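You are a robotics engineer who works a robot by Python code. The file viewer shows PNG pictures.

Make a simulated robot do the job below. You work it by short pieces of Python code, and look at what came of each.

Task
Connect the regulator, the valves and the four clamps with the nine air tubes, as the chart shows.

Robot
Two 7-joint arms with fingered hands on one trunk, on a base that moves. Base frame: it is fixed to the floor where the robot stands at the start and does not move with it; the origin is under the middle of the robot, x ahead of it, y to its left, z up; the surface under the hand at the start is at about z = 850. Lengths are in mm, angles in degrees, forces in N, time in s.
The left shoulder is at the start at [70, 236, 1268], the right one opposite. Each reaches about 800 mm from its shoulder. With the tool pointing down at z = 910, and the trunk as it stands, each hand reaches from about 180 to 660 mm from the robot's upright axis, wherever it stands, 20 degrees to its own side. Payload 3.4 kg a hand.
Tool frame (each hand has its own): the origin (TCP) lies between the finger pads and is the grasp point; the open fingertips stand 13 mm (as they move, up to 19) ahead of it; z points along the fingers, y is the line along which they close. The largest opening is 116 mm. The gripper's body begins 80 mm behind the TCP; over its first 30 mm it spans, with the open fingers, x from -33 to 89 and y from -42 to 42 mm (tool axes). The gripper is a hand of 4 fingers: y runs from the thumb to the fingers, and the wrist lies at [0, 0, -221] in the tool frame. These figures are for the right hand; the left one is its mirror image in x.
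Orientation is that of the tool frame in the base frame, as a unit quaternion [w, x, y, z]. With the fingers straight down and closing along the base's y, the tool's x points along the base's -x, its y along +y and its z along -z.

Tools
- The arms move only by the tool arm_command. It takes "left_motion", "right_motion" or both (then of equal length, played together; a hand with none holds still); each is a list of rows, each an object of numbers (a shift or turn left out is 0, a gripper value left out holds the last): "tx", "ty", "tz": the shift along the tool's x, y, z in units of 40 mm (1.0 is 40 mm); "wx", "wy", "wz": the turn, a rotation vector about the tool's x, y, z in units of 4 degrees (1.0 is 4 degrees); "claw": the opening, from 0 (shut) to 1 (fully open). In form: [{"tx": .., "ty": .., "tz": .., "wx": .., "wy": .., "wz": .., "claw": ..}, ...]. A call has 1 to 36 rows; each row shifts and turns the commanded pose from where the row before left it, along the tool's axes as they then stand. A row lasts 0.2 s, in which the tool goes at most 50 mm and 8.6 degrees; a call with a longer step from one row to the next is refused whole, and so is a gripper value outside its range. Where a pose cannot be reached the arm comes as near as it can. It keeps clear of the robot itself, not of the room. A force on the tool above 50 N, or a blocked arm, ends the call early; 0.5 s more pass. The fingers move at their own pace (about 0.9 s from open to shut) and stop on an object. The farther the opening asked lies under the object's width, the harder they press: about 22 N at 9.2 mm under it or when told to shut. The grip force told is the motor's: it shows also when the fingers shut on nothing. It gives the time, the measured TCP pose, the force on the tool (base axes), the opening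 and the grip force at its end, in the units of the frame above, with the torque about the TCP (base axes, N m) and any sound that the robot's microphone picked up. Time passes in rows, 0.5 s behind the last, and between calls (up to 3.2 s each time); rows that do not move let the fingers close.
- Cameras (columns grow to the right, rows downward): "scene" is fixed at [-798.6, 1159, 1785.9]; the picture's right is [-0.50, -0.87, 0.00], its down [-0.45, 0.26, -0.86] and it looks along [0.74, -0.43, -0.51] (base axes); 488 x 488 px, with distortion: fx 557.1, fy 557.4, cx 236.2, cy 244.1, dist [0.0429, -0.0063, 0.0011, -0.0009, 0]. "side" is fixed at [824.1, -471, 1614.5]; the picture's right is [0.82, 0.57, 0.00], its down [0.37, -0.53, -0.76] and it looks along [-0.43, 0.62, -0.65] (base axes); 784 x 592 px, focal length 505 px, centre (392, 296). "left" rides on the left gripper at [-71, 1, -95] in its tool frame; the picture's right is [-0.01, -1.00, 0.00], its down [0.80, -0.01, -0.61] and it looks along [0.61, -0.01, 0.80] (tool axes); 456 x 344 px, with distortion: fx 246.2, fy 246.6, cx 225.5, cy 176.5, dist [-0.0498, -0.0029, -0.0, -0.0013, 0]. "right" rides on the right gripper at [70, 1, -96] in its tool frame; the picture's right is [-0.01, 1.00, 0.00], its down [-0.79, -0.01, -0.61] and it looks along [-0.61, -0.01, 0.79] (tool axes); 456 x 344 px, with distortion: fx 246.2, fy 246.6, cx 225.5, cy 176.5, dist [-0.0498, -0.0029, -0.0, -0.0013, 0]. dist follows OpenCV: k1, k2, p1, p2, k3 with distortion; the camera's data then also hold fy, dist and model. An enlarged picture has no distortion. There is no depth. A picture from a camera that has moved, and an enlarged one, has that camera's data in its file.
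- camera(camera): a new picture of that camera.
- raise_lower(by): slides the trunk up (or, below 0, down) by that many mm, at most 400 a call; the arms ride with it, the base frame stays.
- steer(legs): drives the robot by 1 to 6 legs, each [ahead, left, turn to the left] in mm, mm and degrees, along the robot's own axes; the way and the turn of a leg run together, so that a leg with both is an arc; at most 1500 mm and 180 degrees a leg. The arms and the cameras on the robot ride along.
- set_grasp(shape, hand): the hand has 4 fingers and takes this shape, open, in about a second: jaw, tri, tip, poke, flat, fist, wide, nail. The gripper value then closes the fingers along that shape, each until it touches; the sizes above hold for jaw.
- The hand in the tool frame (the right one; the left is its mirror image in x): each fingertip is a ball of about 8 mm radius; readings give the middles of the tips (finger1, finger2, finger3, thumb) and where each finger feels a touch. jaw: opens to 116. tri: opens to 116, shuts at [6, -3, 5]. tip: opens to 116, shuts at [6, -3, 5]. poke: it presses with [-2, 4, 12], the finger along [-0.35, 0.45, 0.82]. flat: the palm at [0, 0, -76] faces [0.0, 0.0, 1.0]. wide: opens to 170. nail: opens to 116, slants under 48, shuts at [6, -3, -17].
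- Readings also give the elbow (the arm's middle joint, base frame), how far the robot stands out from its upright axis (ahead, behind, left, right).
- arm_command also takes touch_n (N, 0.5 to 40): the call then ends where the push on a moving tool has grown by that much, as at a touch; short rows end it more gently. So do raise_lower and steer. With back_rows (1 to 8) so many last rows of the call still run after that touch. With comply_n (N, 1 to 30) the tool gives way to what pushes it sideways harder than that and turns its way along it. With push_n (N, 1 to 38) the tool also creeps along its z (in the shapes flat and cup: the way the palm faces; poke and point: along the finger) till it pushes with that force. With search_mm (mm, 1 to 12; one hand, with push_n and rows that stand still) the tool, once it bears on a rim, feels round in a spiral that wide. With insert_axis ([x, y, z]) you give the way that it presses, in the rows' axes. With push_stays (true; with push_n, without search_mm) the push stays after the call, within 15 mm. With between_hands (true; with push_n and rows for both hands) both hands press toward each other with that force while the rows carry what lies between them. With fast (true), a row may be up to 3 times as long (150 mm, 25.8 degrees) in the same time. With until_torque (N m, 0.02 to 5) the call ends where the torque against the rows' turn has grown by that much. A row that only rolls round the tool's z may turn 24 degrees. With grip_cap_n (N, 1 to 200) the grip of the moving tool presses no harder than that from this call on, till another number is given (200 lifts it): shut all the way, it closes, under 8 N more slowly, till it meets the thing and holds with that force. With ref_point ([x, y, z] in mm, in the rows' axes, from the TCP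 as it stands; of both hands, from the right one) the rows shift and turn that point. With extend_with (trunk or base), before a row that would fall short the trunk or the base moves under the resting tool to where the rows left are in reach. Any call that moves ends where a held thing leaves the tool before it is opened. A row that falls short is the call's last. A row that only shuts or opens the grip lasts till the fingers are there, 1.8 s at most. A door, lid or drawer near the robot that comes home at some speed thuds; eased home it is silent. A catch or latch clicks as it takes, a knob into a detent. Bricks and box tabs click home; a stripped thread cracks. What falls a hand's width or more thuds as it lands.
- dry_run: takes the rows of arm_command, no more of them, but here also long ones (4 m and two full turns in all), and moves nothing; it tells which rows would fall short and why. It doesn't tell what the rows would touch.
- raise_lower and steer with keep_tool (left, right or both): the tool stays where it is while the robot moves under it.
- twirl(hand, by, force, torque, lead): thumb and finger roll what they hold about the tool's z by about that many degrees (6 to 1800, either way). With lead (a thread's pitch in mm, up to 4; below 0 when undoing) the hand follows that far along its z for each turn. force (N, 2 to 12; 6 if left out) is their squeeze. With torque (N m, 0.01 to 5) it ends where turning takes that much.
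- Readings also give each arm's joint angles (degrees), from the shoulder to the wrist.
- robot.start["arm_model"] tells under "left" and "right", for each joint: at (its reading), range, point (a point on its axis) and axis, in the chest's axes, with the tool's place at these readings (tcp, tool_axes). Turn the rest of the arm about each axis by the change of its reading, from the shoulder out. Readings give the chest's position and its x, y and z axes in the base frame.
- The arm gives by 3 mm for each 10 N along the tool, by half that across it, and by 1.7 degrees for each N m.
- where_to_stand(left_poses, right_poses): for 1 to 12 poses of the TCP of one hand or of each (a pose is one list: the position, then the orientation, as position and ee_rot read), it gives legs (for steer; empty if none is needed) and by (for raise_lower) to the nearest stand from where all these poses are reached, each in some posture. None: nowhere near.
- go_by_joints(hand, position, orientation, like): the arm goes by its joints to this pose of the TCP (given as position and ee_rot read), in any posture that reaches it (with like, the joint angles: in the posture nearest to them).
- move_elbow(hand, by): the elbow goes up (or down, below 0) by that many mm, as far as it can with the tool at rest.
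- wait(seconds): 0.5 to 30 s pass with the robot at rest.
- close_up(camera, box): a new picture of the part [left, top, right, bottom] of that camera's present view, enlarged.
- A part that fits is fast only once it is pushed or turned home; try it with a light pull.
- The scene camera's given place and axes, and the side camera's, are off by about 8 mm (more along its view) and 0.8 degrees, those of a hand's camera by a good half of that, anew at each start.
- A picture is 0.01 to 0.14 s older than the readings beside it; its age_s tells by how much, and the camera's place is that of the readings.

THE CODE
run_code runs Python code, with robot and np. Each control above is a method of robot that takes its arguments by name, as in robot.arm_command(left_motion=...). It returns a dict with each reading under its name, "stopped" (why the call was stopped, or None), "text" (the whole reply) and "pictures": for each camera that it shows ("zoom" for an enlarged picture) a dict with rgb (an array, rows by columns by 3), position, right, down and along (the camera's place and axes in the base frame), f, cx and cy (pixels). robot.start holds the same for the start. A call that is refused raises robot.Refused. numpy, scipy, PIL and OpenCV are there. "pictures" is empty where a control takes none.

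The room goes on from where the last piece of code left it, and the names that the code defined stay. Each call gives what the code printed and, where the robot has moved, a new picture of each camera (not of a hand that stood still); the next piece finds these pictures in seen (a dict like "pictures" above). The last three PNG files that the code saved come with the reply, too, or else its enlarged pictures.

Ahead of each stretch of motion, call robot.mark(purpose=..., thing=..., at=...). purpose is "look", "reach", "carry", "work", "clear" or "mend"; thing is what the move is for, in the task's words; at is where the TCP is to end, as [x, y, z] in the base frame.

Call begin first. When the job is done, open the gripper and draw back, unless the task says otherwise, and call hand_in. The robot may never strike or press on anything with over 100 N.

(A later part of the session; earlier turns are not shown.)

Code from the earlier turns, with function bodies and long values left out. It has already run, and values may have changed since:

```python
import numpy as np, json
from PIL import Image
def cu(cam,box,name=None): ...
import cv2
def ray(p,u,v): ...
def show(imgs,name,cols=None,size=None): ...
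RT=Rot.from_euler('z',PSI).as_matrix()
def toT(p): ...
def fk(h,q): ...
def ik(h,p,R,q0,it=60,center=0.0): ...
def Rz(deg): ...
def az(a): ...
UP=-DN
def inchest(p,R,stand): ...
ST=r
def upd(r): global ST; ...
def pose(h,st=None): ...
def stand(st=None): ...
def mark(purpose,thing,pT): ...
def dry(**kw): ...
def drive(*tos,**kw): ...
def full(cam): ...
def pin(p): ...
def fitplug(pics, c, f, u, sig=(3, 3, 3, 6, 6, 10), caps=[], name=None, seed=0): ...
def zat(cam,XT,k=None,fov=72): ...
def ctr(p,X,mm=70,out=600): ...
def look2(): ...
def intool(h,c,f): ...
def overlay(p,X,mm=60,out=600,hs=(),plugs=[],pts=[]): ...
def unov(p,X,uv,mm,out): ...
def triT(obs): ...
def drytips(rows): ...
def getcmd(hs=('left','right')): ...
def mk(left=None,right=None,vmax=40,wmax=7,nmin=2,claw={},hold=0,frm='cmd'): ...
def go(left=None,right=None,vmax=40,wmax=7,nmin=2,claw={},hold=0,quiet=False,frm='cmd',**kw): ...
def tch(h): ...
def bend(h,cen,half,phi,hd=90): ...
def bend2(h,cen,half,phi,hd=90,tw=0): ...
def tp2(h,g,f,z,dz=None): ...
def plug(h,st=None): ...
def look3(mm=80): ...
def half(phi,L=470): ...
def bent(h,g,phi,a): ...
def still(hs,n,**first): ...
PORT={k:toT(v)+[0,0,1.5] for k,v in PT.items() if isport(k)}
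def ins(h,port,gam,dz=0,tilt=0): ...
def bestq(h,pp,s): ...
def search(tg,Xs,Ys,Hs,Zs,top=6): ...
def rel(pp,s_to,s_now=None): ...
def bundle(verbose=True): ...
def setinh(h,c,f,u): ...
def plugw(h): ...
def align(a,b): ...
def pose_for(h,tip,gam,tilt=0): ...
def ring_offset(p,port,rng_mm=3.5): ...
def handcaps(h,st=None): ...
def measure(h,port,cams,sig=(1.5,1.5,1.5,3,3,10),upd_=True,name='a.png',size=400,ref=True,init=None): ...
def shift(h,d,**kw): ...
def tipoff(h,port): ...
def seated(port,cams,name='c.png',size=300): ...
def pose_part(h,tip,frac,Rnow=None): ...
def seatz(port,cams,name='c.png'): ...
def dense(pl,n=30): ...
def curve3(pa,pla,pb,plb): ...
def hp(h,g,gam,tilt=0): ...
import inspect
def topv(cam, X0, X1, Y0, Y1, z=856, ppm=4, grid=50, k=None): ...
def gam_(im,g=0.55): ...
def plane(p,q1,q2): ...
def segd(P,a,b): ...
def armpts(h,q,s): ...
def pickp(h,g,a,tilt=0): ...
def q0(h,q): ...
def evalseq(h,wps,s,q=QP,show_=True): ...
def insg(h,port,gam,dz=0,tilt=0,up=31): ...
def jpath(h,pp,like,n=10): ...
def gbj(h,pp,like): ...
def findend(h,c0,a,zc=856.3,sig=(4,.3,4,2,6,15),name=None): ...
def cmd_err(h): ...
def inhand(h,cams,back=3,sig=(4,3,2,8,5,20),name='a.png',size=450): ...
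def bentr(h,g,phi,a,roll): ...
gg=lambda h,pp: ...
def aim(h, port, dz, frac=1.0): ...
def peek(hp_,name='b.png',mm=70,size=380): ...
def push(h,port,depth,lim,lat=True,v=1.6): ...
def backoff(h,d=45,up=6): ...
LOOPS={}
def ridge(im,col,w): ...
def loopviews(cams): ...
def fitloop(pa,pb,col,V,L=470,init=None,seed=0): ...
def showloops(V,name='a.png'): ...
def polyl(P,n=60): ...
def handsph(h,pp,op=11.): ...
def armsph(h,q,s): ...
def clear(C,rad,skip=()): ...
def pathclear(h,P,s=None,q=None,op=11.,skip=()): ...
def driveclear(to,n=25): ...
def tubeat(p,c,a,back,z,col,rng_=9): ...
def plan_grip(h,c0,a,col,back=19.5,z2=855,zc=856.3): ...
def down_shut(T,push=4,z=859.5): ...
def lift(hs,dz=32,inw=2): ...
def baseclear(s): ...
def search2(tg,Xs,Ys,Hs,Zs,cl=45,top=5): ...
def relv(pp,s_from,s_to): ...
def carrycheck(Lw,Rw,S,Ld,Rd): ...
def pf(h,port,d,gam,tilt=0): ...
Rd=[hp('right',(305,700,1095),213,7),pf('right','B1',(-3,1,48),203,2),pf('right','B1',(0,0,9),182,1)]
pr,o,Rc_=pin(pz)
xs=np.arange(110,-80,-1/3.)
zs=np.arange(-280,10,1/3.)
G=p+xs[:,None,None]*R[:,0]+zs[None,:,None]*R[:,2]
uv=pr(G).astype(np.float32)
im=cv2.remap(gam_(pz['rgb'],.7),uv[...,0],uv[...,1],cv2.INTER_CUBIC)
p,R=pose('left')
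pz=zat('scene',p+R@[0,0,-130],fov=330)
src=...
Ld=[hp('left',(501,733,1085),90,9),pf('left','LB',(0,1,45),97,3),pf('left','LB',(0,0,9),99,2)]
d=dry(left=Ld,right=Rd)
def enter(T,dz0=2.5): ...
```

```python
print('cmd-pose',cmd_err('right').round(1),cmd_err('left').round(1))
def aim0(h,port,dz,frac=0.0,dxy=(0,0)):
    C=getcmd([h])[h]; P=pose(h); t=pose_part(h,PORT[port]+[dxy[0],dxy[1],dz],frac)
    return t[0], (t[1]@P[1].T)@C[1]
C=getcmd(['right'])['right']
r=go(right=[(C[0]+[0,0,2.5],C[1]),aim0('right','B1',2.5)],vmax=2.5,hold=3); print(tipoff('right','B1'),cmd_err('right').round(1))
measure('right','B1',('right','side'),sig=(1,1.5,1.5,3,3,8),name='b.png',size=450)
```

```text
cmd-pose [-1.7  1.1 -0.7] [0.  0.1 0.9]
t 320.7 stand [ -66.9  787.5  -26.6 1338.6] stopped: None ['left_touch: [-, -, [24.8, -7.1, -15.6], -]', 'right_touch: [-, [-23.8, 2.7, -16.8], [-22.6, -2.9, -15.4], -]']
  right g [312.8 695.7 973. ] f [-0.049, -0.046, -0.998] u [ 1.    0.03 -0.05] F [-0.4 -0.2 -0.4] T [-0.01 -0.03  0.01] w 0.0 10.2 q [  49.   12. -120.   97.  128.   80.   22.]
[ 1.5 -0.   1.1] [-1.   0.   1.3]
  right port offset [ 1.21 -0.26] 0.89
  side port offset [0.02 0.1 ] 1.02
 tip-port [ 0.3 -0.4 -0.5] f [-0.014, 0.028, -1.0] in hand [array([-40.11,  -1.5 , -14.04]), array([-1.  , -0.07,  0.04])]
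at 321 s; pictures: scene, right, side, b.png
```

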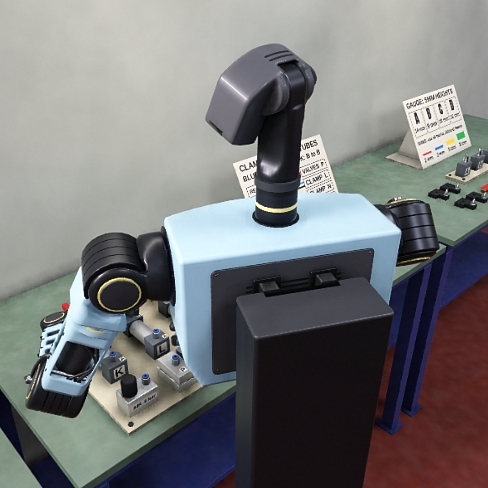

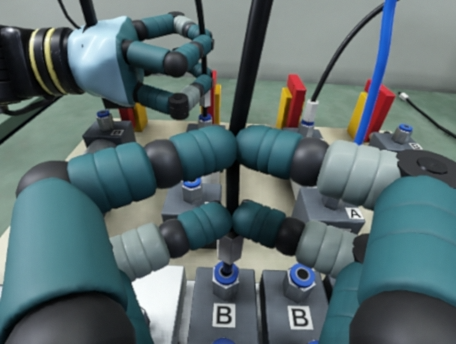

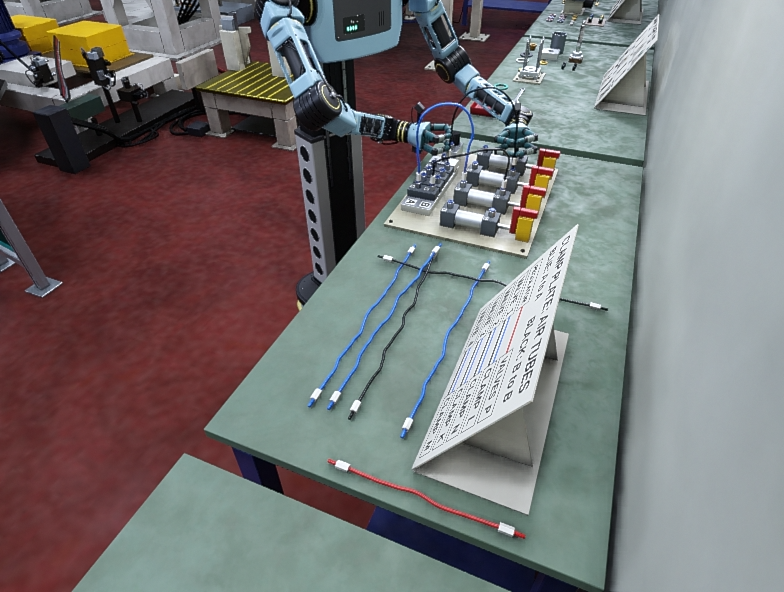

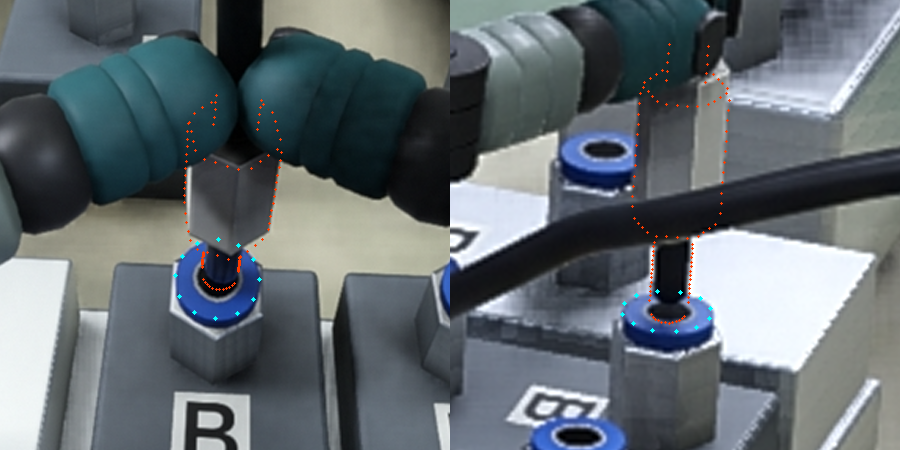

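```python
r=shift('right',(0,0,-6),vmax=2,touch_n=4); print(tipoff('right','B1'))
peek([('right','B1',('right','side'))])
if not r['stopped']:
    C=getcmd(); r=go(left=[(C['left'][0]+[0,0,-16],C['left'][1])],right=[(C['right'][0]+[0,0,-13.5],C['right'][1])],vmax=1.7,touch_n=15); print(tipoff('left','LB'),tipoff('right','B1'))
    peek([('left','LB',('left','side')),('right','B1',('right','side'))],'a.png')
```

```text
t 321.9 stand [ -66.9  787.5  -26.6 1338.7] stopped: None ['left_touch: [-, -, [25.1, -5.8, -15.3], -]', 'right_touch: [-, [-23.1, 2.1, -16.1], [-23.8, -4.2, -14.9], -]']
  right g [311.7 694.8 968.7] f [-0.049, -0.048, -0.998] u [ 1.    0.03 -0.05] F [0.2 0.7 0.2] T [ 0.01 -0.01  0.02] w 0.0 9.7 q [  49.   12. -120.   96.  128.   79.   22.]
[-0.8 -1.3 -4.8]
t 324.7 stand [ -66.9  787.5  -26.6 1338.5] stopped: None ['left_touch: [-, [21.9, 2.9, -15.8], [24.3, -6.2, -16.8], -]', 'right_touch: [-, [-22.2, 1.5, -15.7], [-23.2, -4.4, -16.2], -]', 'heard: snap, snap']
  left g [499.7 725.1 958.4] f [0.14, 0.03, -0.99] u [ 0.15 -0.99 -0.01] F [-0.3 -0.3  7.8] T [ 0.13 -0.04  0.02] w 0.5 22.0 q [  7.  24.  -9.  67. 127. -57. -28.]
  right g [311.5 695.7 956.5] f [-0.05, -0.046, -0.998] u [ 1.    0.03 -0.05] F [-0.2  0.   7.3] T [0.03 0.14 0.  ] w 0.0 20.9 q [  47.   11. -121.   93.  127.   78.   24.]
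[ -1.2  -0.7 -13.8] [ -1.   -0.3 -17. ]
at 325 s; pictures: scene, right, left, side, b.png, a.png
```

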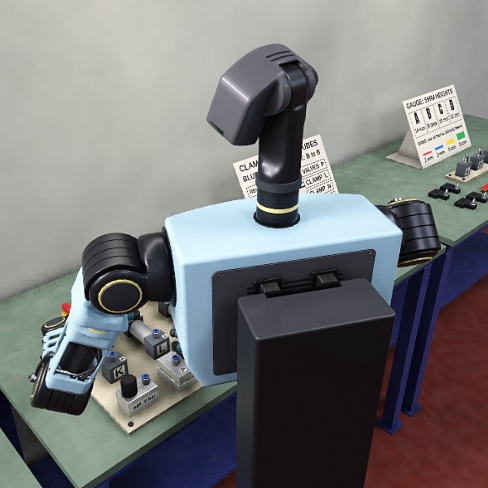

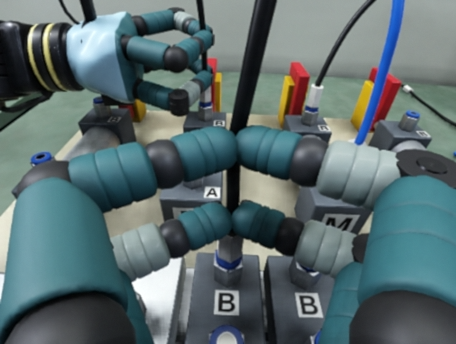

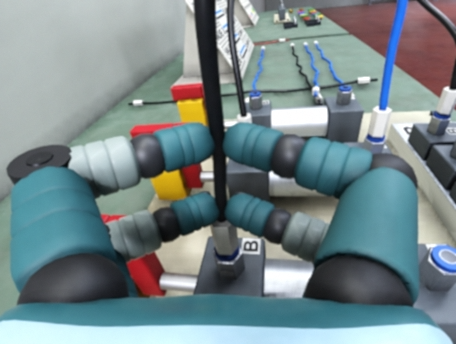

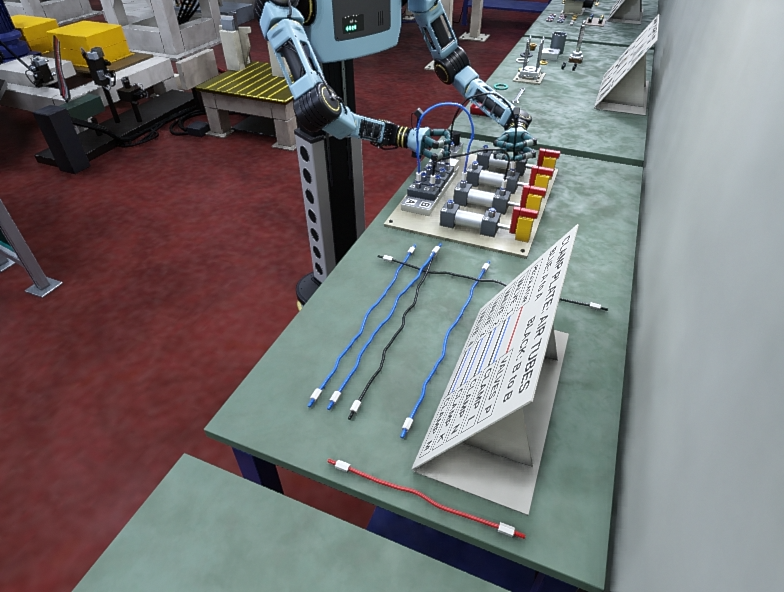

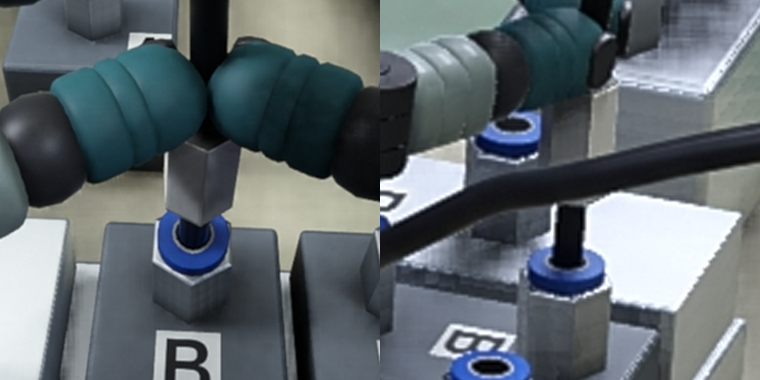

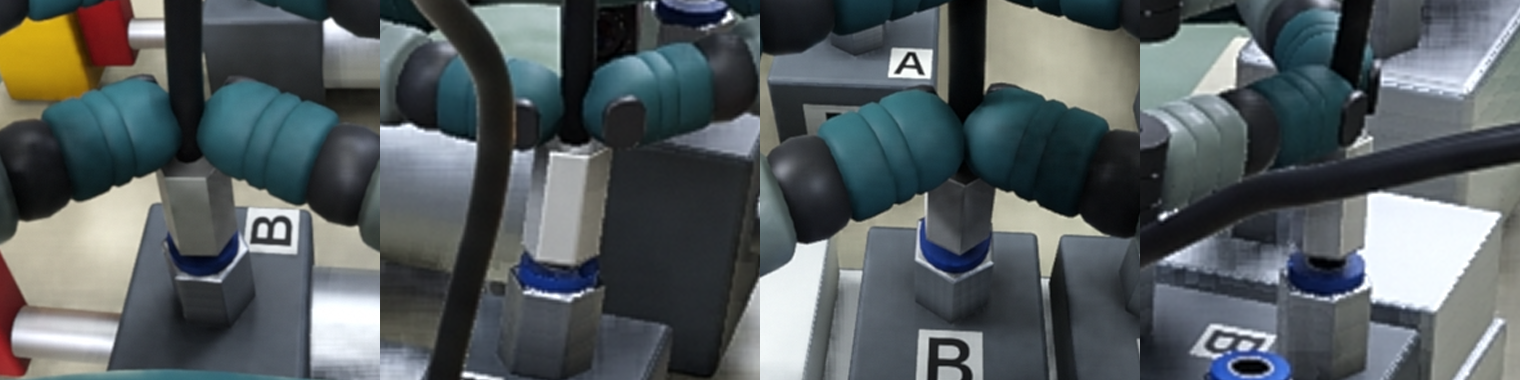

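```python
def home(T,lim=12):
    C=getcmd(list(T)); return go(**{h:[(C[h][0]+[0,0,-d],C[h][1])] for h,d in T.items()},vmax=1.5,touch_n=lim)
r=home({'left':5.5,'right':6.5})
peek([('left','LB',('left','side')),('right','B1',('right','side'))],'a.png')
```

```text
t 326.3 stand [ -66.9  787.5  -26.6 1339.3] stopped: None ['left_touch: [-, [22.2, 3.8, -15.5], [22.9, -5.6, -17.6], -]', 'right_touch: [-, [-22.2, 1.8, -15.1], [-22.8, -5.7, -14.7], -]']
  left g [497.9 726.2 956.2] f [0.144, 0.03, -0.989] u [ 0.16 -0.99 -0.01] F [ 0.7  0.5 15. ] T [ 0.27 -0.01  0.  ] w 0.5 22.3 q [  8.  24.  -9.  66. 127. -58. -29.]
  right g [310.1 695.7 953.3] f [-0.047, -0.045, -0.998] u [ 1.    0.03 -0.05] F [ 1.2  0.2 15.7] T [0.02 0.24 0.03] w 0.0 21.8 q [  47.   11. -121.   92.  126.   78.   25.]
at 326 s; pictures: scene, right, side, a.png
```

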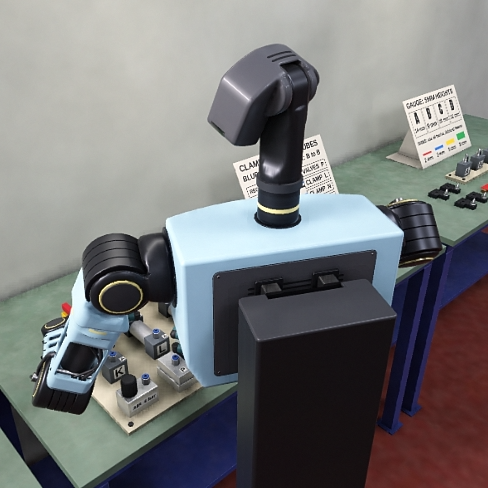

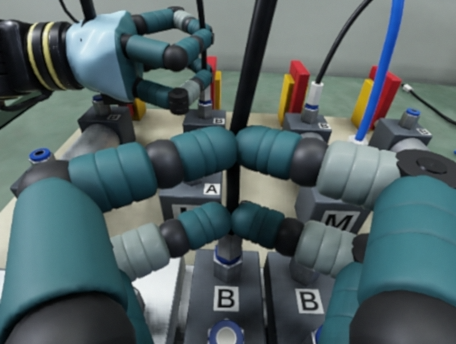

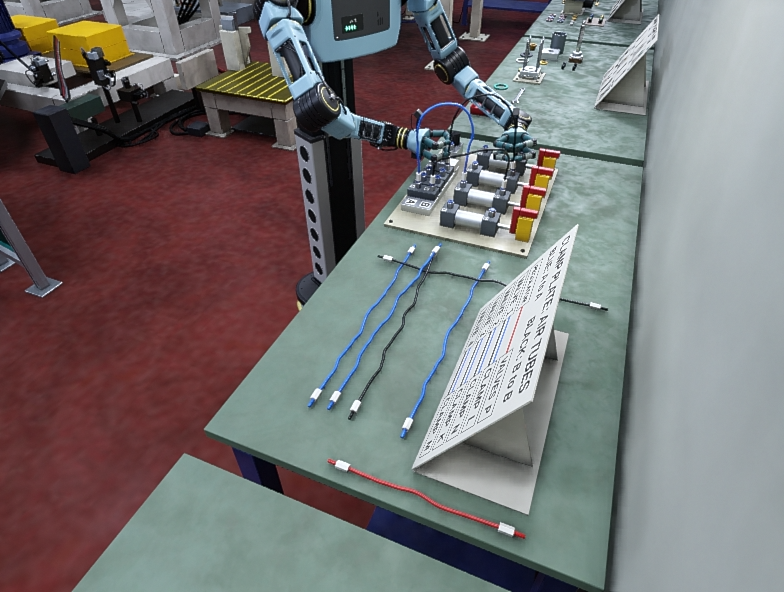

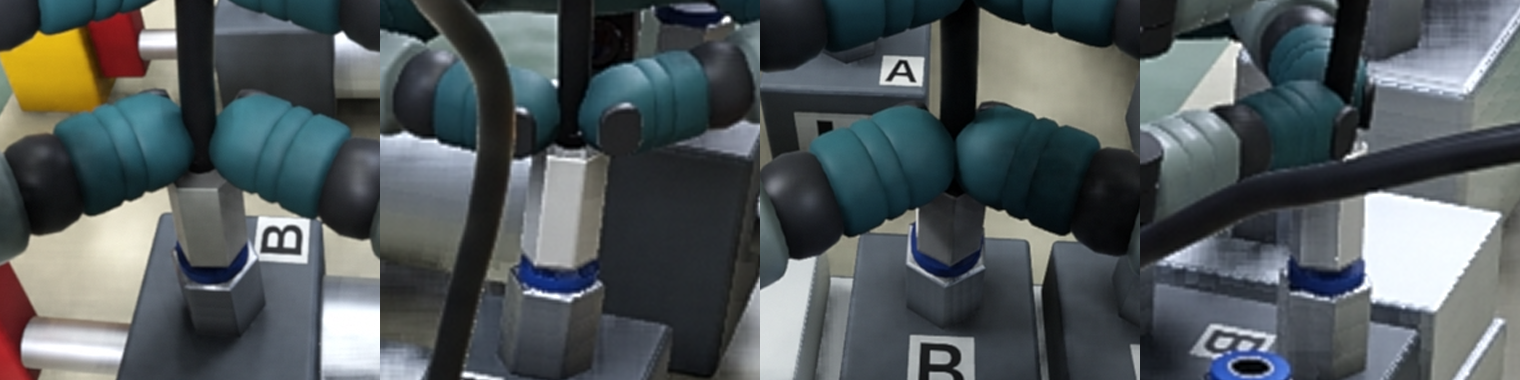

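```python
def release(hs,d=65,up=25,un=6):
    C=getcmd(hs); go(**{h:[(C[h][0]+[0,0,un],C[h][1])] for h in hs},vmax=4,quiet=True)
    upd(robot.arm_command(**still(hs,1,claw=0.2)))
    return go(**{h:[backoff(h,d*.4,up*.25),backoff(h,d,up)] for h in hs},vmax=25)
mark('clear','black air tube',backoff('left',65,25)[0])
r=release(['left','right'])
full('side');full('scene');full('left');full('right')
show(seatz('LB',('side',))+seatz('B1',('side','right')),'b.png')
a=cu('side',[380,70,580,221],'a.png')
```

```text
t 331.1 stand [ -66.9  787.5  -26.6 1337.7] stopped: None []
  left g [490.8 790.1 979.8] f [0.139, 0.029, -0.99] u [ 0.15 -0.99 -0.01] F [-0.4  0.5  0.1] T [0.   0.01 0.01] w 23.6 0.1 q [ -2.  31.  -2.  77. 130. -60. -25.]
  right g [248.  692.9 979.7] f [-0.051, -0.048, -0.998] u [ 1.    0.03 -0.05] F [-0.2  0.1 -0.1] T [-0.02  0.04  0.  ] w 23.6 0.0 q [  46.   18. -124.  107.  122.   86.   18.]
LB seated centre [ 0.1 -0.1 12.5] [ 0.02  0.01 -1.  ]
B1 seated centre [ 0.5 -1.6 12.9] [ 0.02  0.02 -1.  ]
at 331 s; pictures: scene, right, left, side, b.png, a.png
```

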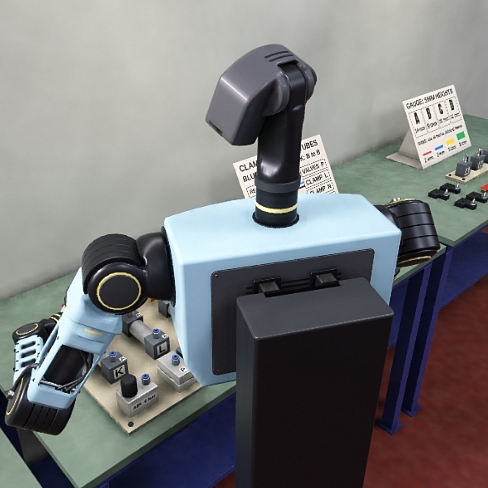

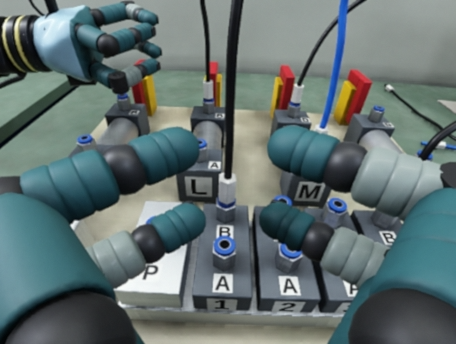

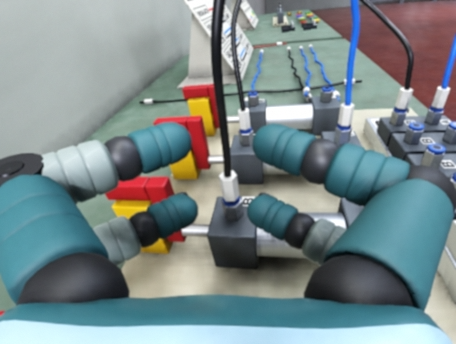

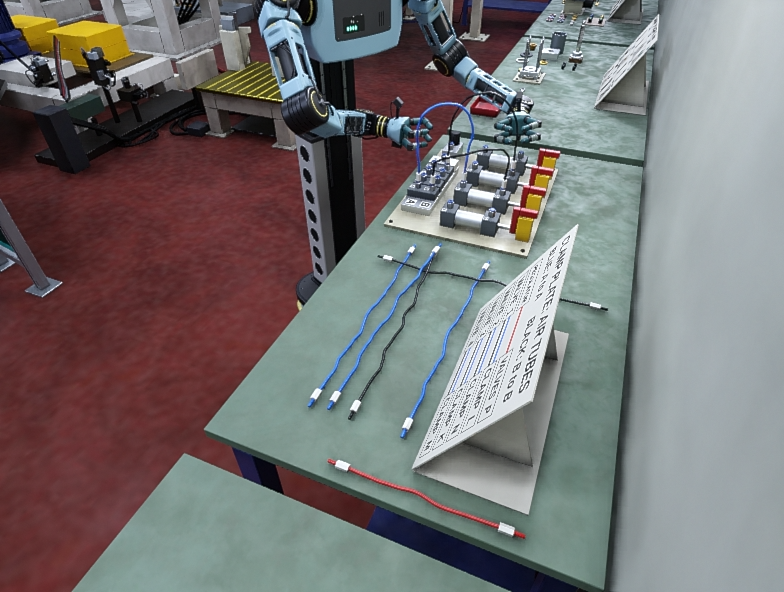

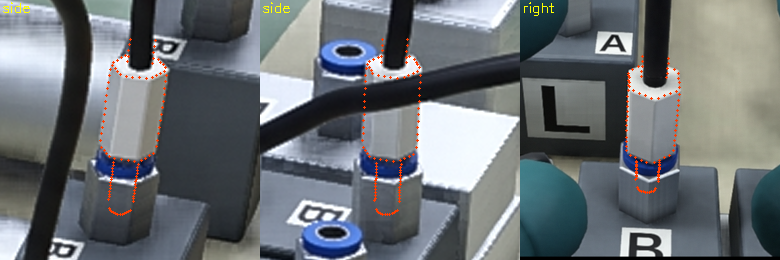

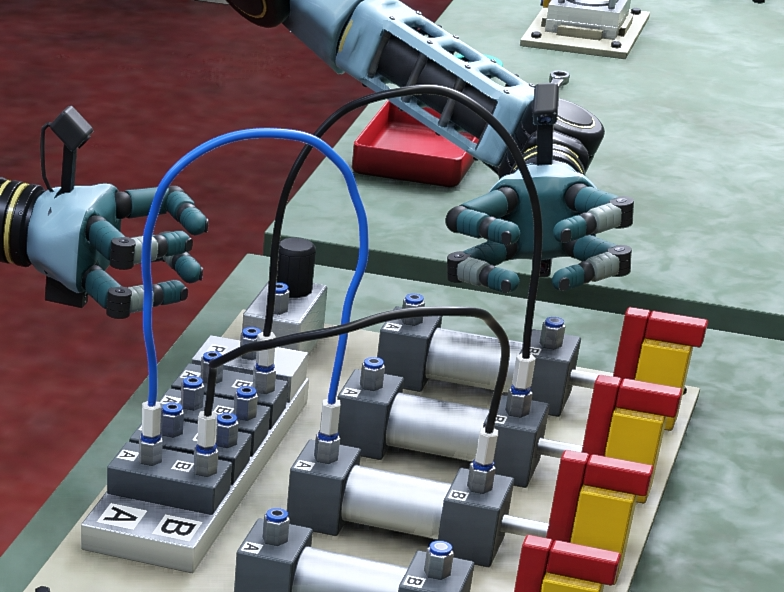

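```python
src=inspect.getsource(fitloop).replace("0.12*(X**2).sum(1)","0.25*((X-X0)**2).sum(1)+np.maximum(945-Cs[...,2],0).sum(1)*.3").replace("Cv=np.eye(13)","Cv=np.eye(13)*(1 if init is None else .4); X0=mu.copy()"); exec(src)
V=loopviews(('side','left','right')); fitloop('B1','LB','black',V,init=np.zeros(13)); showloops(V[:1],'b.png')
Image.fromarray(topv('side',200,560,-300,420,ppm=1.8)).save('a.png')
S5=(-80,100,0)
Lw=[hp('left',(480,800,1110),97,10),rel(bent('left',(400,300,1215),62,90),S5)]
Rw=[hp('right',(200,610,1005),212,8),bent('right',(175,490,1010),55,220),rel(pickp('right',(375,-125,990),270),S5)]
d=dry(left=Lw,right=Rw); rows,P=mk(left=Lw,right=Rw); pathclear('left',P['left']); pathclear('right',P['right'])
```

```text
B1 LB len 468 [[302.0, 731.0, 982.0], [299.0, 793.0, 1012.0], [335.0, 837.0, 1019.0], [386.0, 872.0, 1017.0], [435.0, 866.0, 1015.0], [472.0, 808.0, 1007.0], [495.0, 750.0, 977.0]]
19 rows; right hand would fall short: row 9, 10, 11, 12, 13, 14, 15, 16, 17, 18 (row 9: joint 3 at its end (1 is at the shoulder); short by 5.0 mm and 1.0 degrees; another posture of the arm reaches the last pose; with extend_with the robot looks for a place from which the rows are in reach)
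left fingertips at the last pose, as now bent (base frame): [[288.0, 813.0, 1250.0], [291.0, 831.0, 1217.0], [253.0, 839.0, 1216.0], [249.0, 823.0, 1250.0]]
right fingertips at the last pose, as now bent (base frame): [[176.0, 458.0, 993.0], [166.0, 422.0, 991.0], [128.0, 431.0, 992.0], [137.0, 468.0, 992.0]]
left hand (-10, 'B1LB', [450.0, 848.0, 1014.0], 8, 0) arm (79, 'B1LB', [417.0, 877.0, 1016.0], 13, 0) q [ 38.  47. -16.  94. 113. -90.  32.]
right hand (41, 'A4MA', [268.0, 551.0, 1045.0], 32, 5) arm (193, 'A4MA', [268.0, 550.0, 1055.0], 10, 0) q [ 103.   35. -147.   79.  -33.   48.  172.]
at 331 s; pictures: scene, side, b.png, a.png
```

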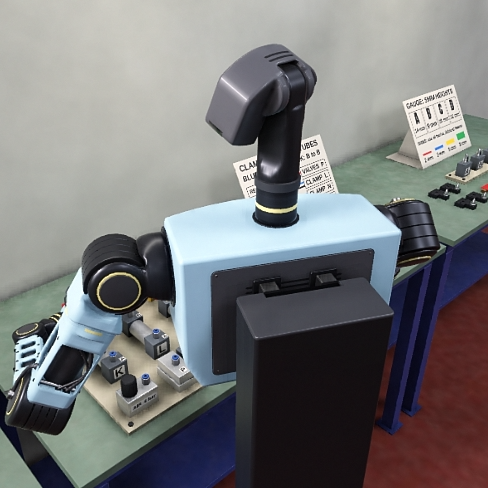

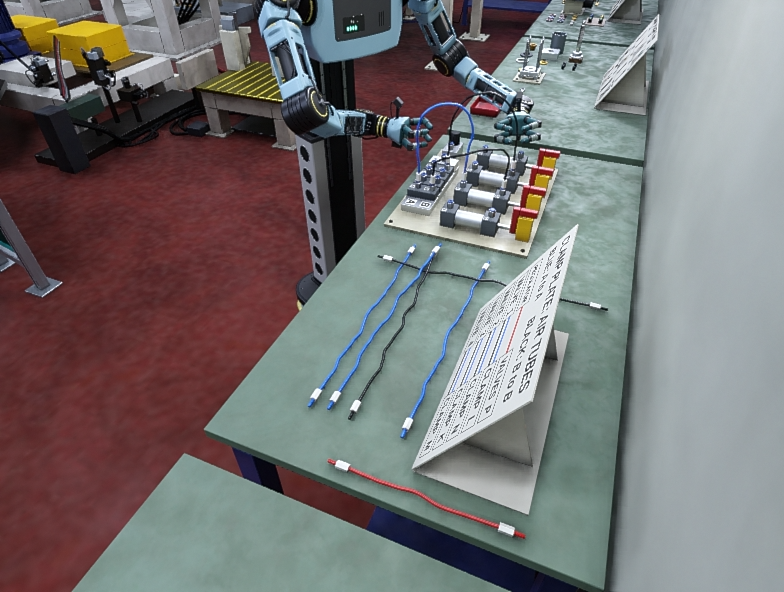

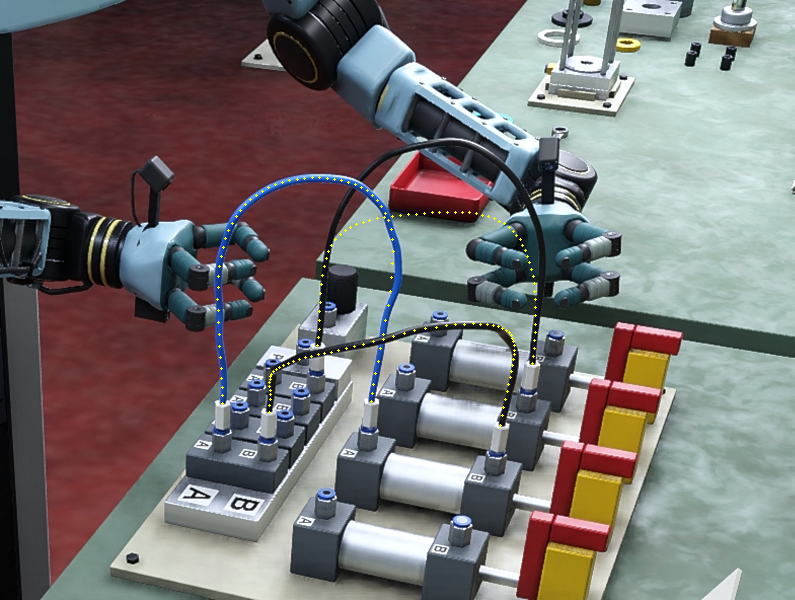

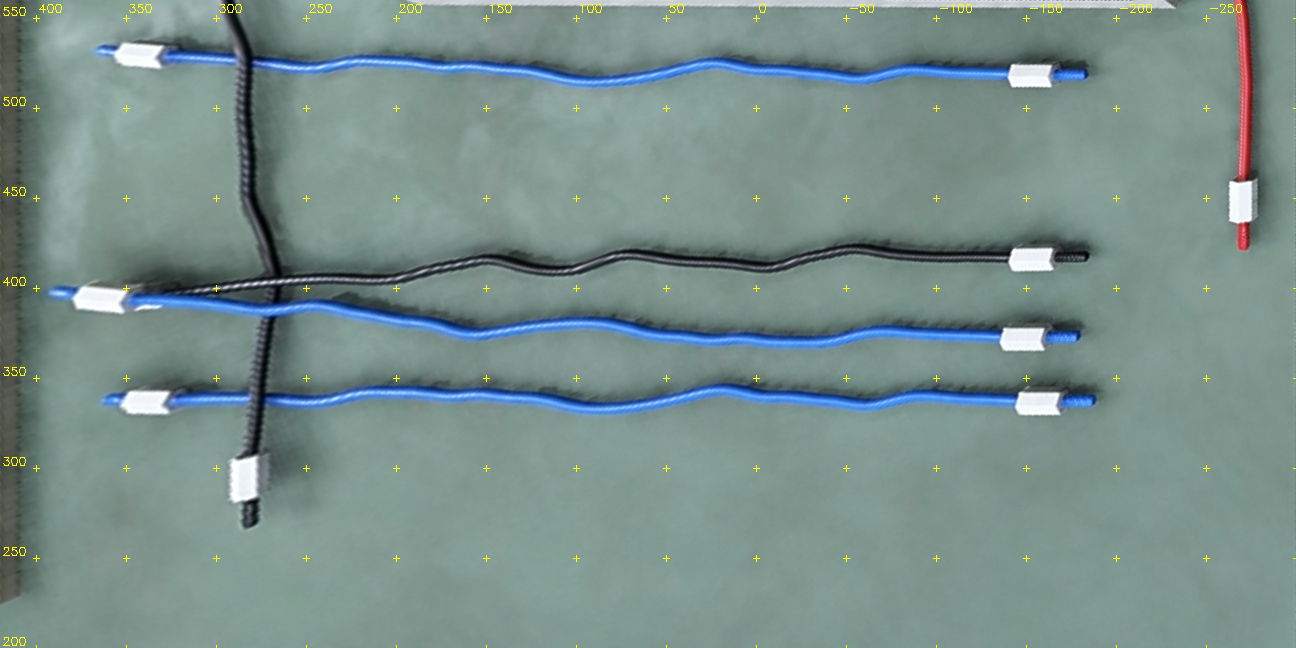

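```python
def planeloop(pa,pb,P,uv,s=1.0):
    A=PORT[pa];B=PORT[pb]; n=np.cross(UP,B-A); out=[A+[0,0,23]]
    for u,v in uv:
        o,d=ray(P,u*s,v*s); o=toT(o); d=RT.T@d; out.append(o+d*((A-o)@n)/(d@n))
    c=polyl(out+[B+[0,0,23]]); LOOPS[pa+pb]=c; print(pa,pb,'len',round(np.linalg.norm(np.diff(c,axis=0),axis=1).sum()),c[6:-5:8].round().tolist())
planeloop('B1','LB',V[0][1],[(322,280),(333,220),(358,178),(395,152),(437,141),(480,155),(515,185),(538,235),(540,300)],592/600)
def jclear(h,qa,qb,s=None,n=21,pr=True):
    s=s or stand(); best=(1e9,); zmin=1e9
    for t in np.linspace(0,1,n):
        q=qa+(qb-qa)*t; p,R,_,_=fk(h,q); pp=(Rz(s[2])@p+[s[0],s[1],s[3]],Rz(s[2])@R); C,rd=handsph(h,pp)
        for c in (clear(C,rd),clear(*armsph(h,q,s))):
            if c[0]<best[0]: best=c+(round(t,2),)
        k=C[:,0]+rd>190
        if k.any(): zmin=min(zmin,(C[k,2]-rd[k]).min())
        if pr and round(t*20)%4==0: print('  ',round(t,2),pp[0].round(),pp[1][:,2].round(2))
    print('joint path',best,'lowest over table',round(zmin))
goal=rel(pickp('right',(375,-125,990),270),S5); qg,e,_=ik('right',*inchest(*goal,stand()),[50,55,-70,110,65,-85,60],center=1); print(qg.round(),e)
jclear('right',np.array(ST['right_joint angles']),qg)
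```

```text
B1 LB len 471 [[312.0, 697.0, 995.0], [317.0, 698.0, 1059.0], [348.0, 703.0, 1113.0], [405.0, 712.0, 1136.0], [461.0, 721.0, 1108.0], [492.0, 726.0, 1054.0], [499.0, 727.0, 990.0]]
[ 59.  48. -77. 100.  68. -84.  51.] 0.021017148806471257
   0.0 [262. 694. 999.] [ 1.    0.04 -0.05]
   0.2 [ 302.  741. 1020.] [ 0.9   0.44 -0.01]
   0.4 [ 309.  750. 1013.] [ 0.68  0.71 -0.16]
   0.6 [303. 695. 976.] [ 0.45  0.74 -0.5 ]
   0.8 [289. 568. 947.] [ 0.25  0.46 -0.85]
   1.0 [248. 399. 974.] [ 0.  0. -1.]
joint path (-19, 'A4MA', [268.0, 551.0, 1045.0], 40, np.float64(0.7)) lowest over table 942
at 331 s; pictures: none, as the robot has not moved
```

```python
print(toT(ST['right_elbow']).round())
import io,contextlib
def qdry(**kw):
    with contextlib.redirect_stdout(io.StringIO()): d=dry(**kw)
    return 'ok' if 'short' not in d['text'] else d['text'].split('(row')[1][:70] if '(row' in d['text'] else d['text'][:80]
tail=[rel(pickp('right',(375,-129,857),270),S5),rel(pickp('right',(375,-129,990),270),S5),rel(pickp('right',(232,-129,990),270),S5),rel(pickp('right',(232,-150,857),270),S5)]
for g1,gam1,t1 in [((205,630,1000),190,25),((205,630,1000),200,30),((205,620,1000),215,25),((200,600,1000),225,15),((210,600,985),180,35)]:
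  for g2,ph,a2,ro in [((190,520,1000),45,200,0),((190,500,990),55,235,0),((190,500,990),40,215,-25),((190,500,990),60,245,15)]:
    Rw=[hp('right',g1,gam1,t1),bentr('right',g2,ph,a2,ro),goal]
    print(g1,gam1,t1,g2,ph,a2,ro,qdry(right=Rw),'|',qdry(right=Rw+tail))
```

```text
[  20.  413. 1140.]
(205, 630, 1000) 190 25 (190, 520, 1000) 45 200 0 ok | ok
(205, 630, 1000) 190 25 (190, 500, 990) 55 235 0 ok | ok
(205, 630, 1000) 190 25 (190, 500, 990) 40 215 -25 ok | ok
(205, 630, 1000) 190 25 (190, 500, 990) 60 245 15 ok | ok
(205, 630, 1000) 200 30 (190, 520, 1000) 45 200 0 ok | ok
(205, 630, 1000) 200 30 (190, 500, 990) 55 235 0 ok | ok
(205, 630, 1000) 200 30 (190, 500, 990) 40 215 -25 ok | ok
(205, 630, 1000) 200 30 (190, 500, 990) 60 245 15 ok | ok
(205, 620, 1000) 215 25 (190, 520, 1000) 45 200 0 ok | ok
(205, 620, 1000) 215 25 (190, 500, 990) 55 235 0 ok | ok
(205, 620, 1000) 215 25 (190, 500, 990) 40 215 -25 ok | ok
(205, 620, 1000) 215 25 (190, 500, 990) 60 245 15 ok | ok
(200, 600, 1000) 225 15 (190, 520, 1000) 45 200 0 ok | ok
(200, 600, 1000) 225 15 (190, 500, 990) 55 235 0 ok | ok
(200, 600, 1000) 225 15 (190, 500, 990) 40 215 -25 ok | ok
(200, 600, 1000) 225 15 (190, 500, 990) 60 245 15 ok | ok
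(210, 600, 985) 180 35 (190, 520, 1000) 45 200 0  7: joint 5 at its end (1 is at the shoulder); short by 9.0 mm and 3.0 |  7: joint 5 at its end (1 is at the shoulder); short by 9.0 mm and 3.0
(210, 600, 985) 180 35 (190, 500, 990) 55 235 0 ok | ok
(210, 600, 985) 180 35 (190, 500, 990) 40 215 -25  8: joint 5 at its end (1 is at the shoulder); short by 16.0 mm and 5. |  8: joint 5 at its end (1 is at the shoulder); short by 17.0 mm and 5.
(210, 600, 985) 180 35 (190, 500, 990) 60 245 15 ok | ok
at 331 s; pictures: scene, side
```

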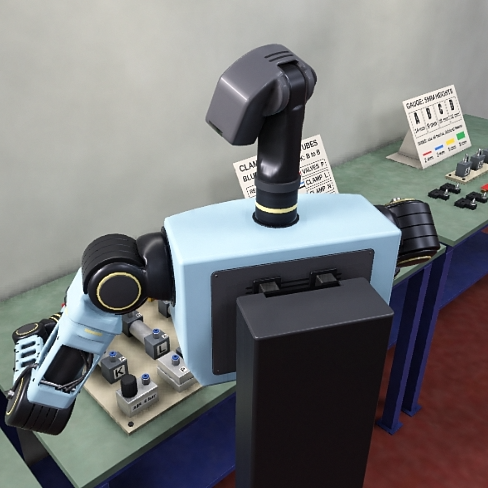

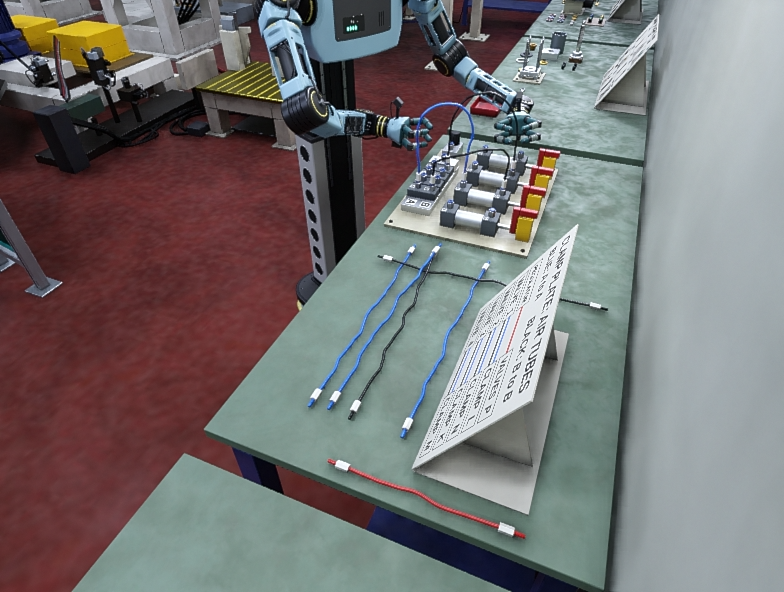

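```python
Rw=[hp('right',(200,630,1000),195,27),bentr('right',(180,500,990),55,235,0),goal]
Lw=[hp('left',(485,805,1070),98,6),hp('left',(470,805,1160),100,14),rel(bent('left',(400,300,1220),62,90),S5)]
d=dry(left=Lw,right=Rw); rows,P=mk(left=Lw,right=Rw); pathclear('left',P['left']); pathclear('right',P['right'])
if 'short' not in d['text']:
    mark('reach','blue air tube that lies on the black ones',pickp('right',(373,-129,857),270)[0])
    r=go(left=Lw,right=Rw,vmax=42,claw={'left':0.14,'right':0.14}); driveclear(S5)
```

```text
20 rows; every row is in reach
left fingertips at the last pose, as now bent (base frame): [[288.0, 812.0, 1255.0], [291.0, 831.0, 1222.0], [253.0, 839.0, 1221.0], [249.0, 823.0, 1255.0]]
right fingertips at the last pose, as now bent (base frame): [[176.0, 458.0, 992.0], [166.0, 422.0, 991.0], [128.0, 431.0, 991.0], [137.0, 468.0, 991.0]]
left hand (56, 'B1LB', [498.0, 727.0, 1022.0], 9, 0) arm (225, 'B1LB', [499.0, 727.0, 998.0], 13, 0) q [ 39.  47. -17.  94. 113. -90.  32.]
right hand (43, 'A4MA', [268.0, 551.0, 1045.0], 31, 6) arm (132, 'A4MA', [283.0, 555.0, 1119.0], 13, 20) q [  81.   48. -104.  100.   80.  -71.   55.]
t 335.7 stand [ -66.9  787.5  -26.6 1341.6] stopped: None []
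  left g [ 451.1  750.9 1220.9] f [0.209, 0.422, -0.882] u [-0.4  -0.79 -0.47] F [0.1 0.8 0. ] T [ 0.03 -0.02  0.  ] w 16.3 0.1 q [ 42.  55. -26.  96. 121. -83.  30.]
  right g [239.2 381.2 990.6] f [-0.454, -0.891, 0.003] u [-0. -0. -1.] F [ 0.1 -0.3  0.9] T [ 0.03  0.   -0.02] w 16.4 0.0 q [  97.   43. -125.  101.   90.  -60.   56.]
drive left (76, 'B1LB', [405.0, 712.0, 1136.0], 18, np.float64(0.12))
drive right (66, 'A4MA', [271.0, 549.0, 1082.0], 46, np.float64(0.0))
at 336 s; pictures: scene, right, left, side
```

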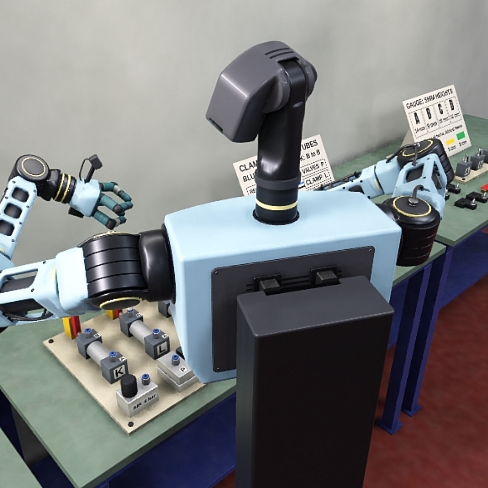

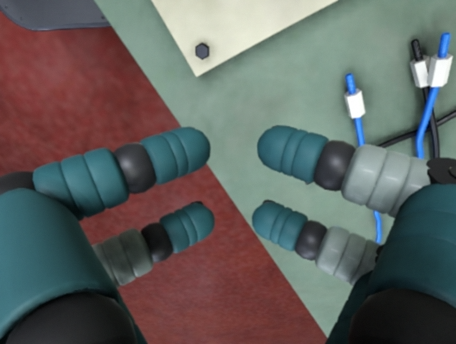

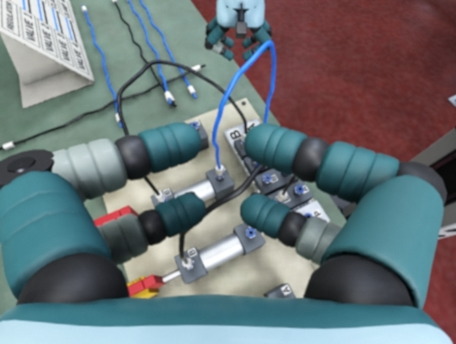

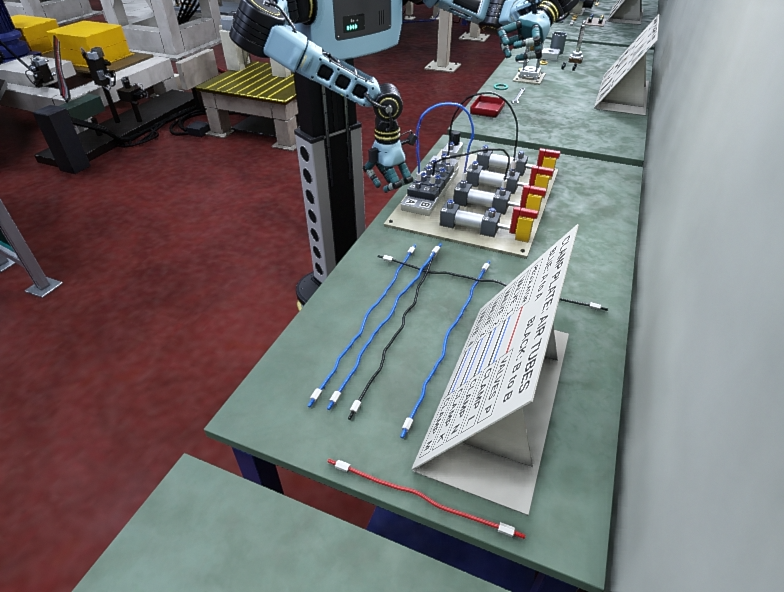

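```python
full('right');full('left');full('side');full('scene')
X=np.array([393,330,860.]); ps=[zat(c,X,fov=130) for c in ('right','left','side')]; show([overlay(p,X,130,520) for p in ps if p],'a.png')
for c0 in ((392,352,866),(396,341,856.3)):
    cc,ff,uu,ti=fitplug([p for p in ps if p],np.array(c0,float),az(90),UP,sig=(3,3,3,5,5,20)); print(cc.round(1),ff.round(2)); show(ti,'b.png' if c0[2]>860 else 'c.png')
```

```text
[399.  348.1 863.6] [0.15 0.98 0.12]
[399.5 329.4 858. ] [ 0.14  0.98 -0.12]
at 336 s; pictures: a.png, b.png, c.png
```

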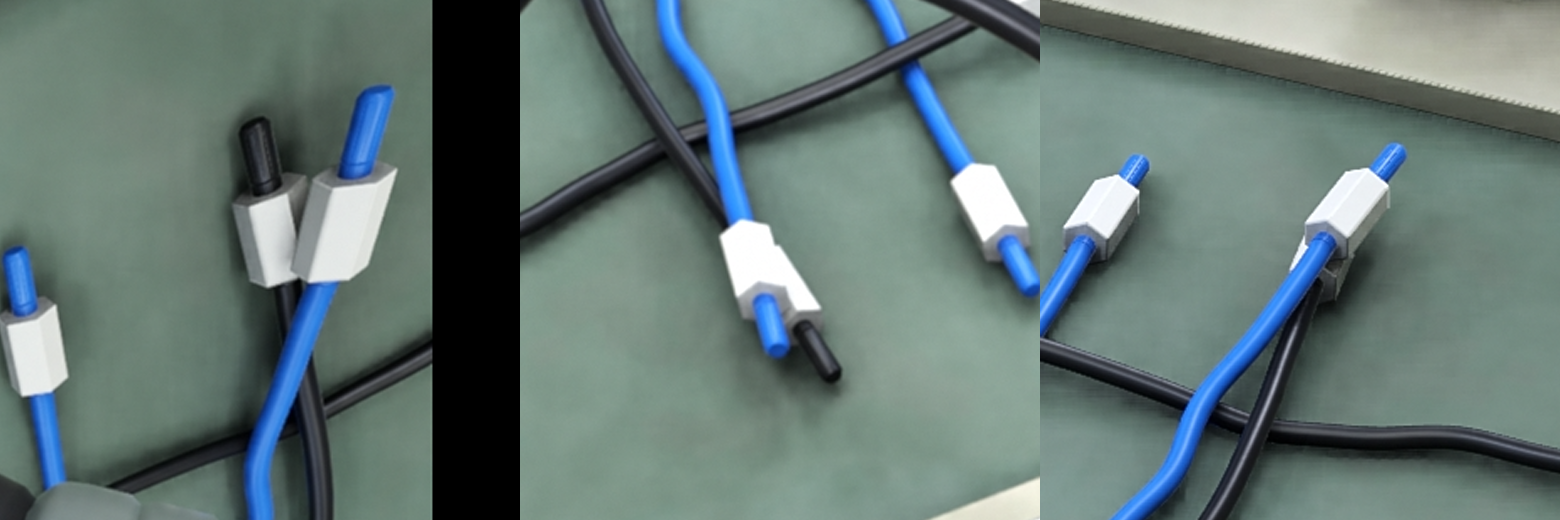

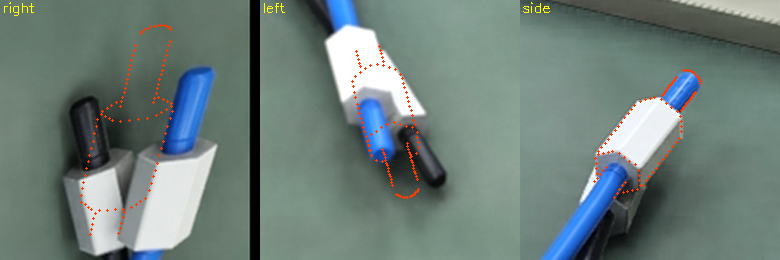

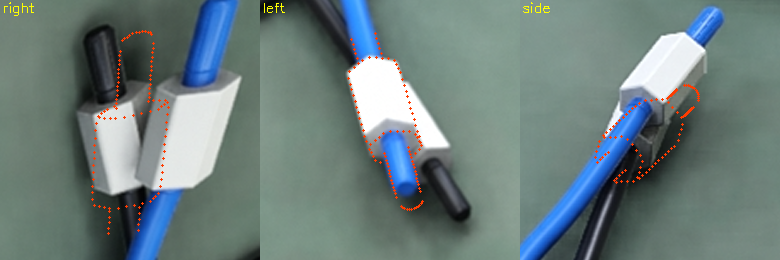

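```python
r=drive(S5)
Lw=[bent('left',(385,215,1050),20,90),pickp('left',(377,176,888),88)]; Rw=[pickp('right',(374,-128,940),270),pickp('right',(373,-129,888),270)]
d=dry(left=Lw,right=Rw); rows,P=mk(left=Lw,right=Rw); pathclear('left',P['left'])
if 'short' not in d['text']:
    r=go(left=Lw,right=Rw,vmax=45); full('left')
    gr,ar,t2=plan_grip('right',(373,-148),270,'blue',z2=854.5)
    show([topv('left',310,440,100,230,z=853,ppm=4.6,grid=10),t2],'a.png')
```

```text
t 340.1 stand [ -91.2   99.3   -0.6 1341.8] stopped: None []
  left g [ 395.6  291.4 1220.6] f [-0.003, 0.471, -0.882] u [-0.   -0.88 -0.47] F [-0.5  0.6  0.4] T [-0.01  0.02 -0.01] w 16.3 0.0 q [ 42.  55. -26.  96. 121. -82.  30.]
  right g [ 368.5 -132.2  989.8] f [-0.007, -1.0, 0.001] u [-0. -0. -1.] F [-0.1 -0.1  0.5] T [-0.03  0.02  0.03] w 16.4 0.0 q [  97.   43. -125.  101.   90.  -60.   56.]
13 rows; every row is in reach
left fingertips at the last pose, as now bent (base frame): [[351.0, 222.0, 890.0], [344.0, 259.0, 890.0], [312.0, 253.0, 890.0], [319.0, 216.0, 890.0]]
right fingertips at the last pose, as now bent (base frame): [[399.0, -1.0, 889.0], [407.0, -39.0, 889.0], [376.0, -46.0, 890.0], [368.0, -9.0, 890.0]]
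left hand (173, 'B4MB', [428.0, 470.0, 1075.0], 48, 3) arm (102, 'A4MA', [283.0, 555.0, 1119.0], 5, 8) q [ 53.  18. -82.  72.  57. -76.  54.]
t 343.9 stand [ -91.2   99.3   -0.6 1341.7] stopped: None []
  left g [378.3 177.8 888.3] f [0.033, 0.999, 0.004] u [-0.  0. -1.] F [-0.8 -0.6 -0.2] T [0.03 0.03 0.02] w 16.4 0.2 q [ 48.  18. -76.  75.  52. -80.  54.]
  right g [ 373.5 -129.   888.8] f [0.0, -1.0, 0.001] u [-0. -0. -1.] F [-0.2 -0.2  0.1] T [-0.01 -0.01  0.01] w 16.4 0.1 q [  80.   36. -122.   86.   83.  -52.   54.]
right sleeve [ 374.9 -154.1  856.4] az -89.9 fz 0.02
  grip [ 374.9 -134.6  856.4] [375.5 -96.6 854.5] az 269.2 0.96
at 344 s; pictures: scene, right, left, side, a.png
```

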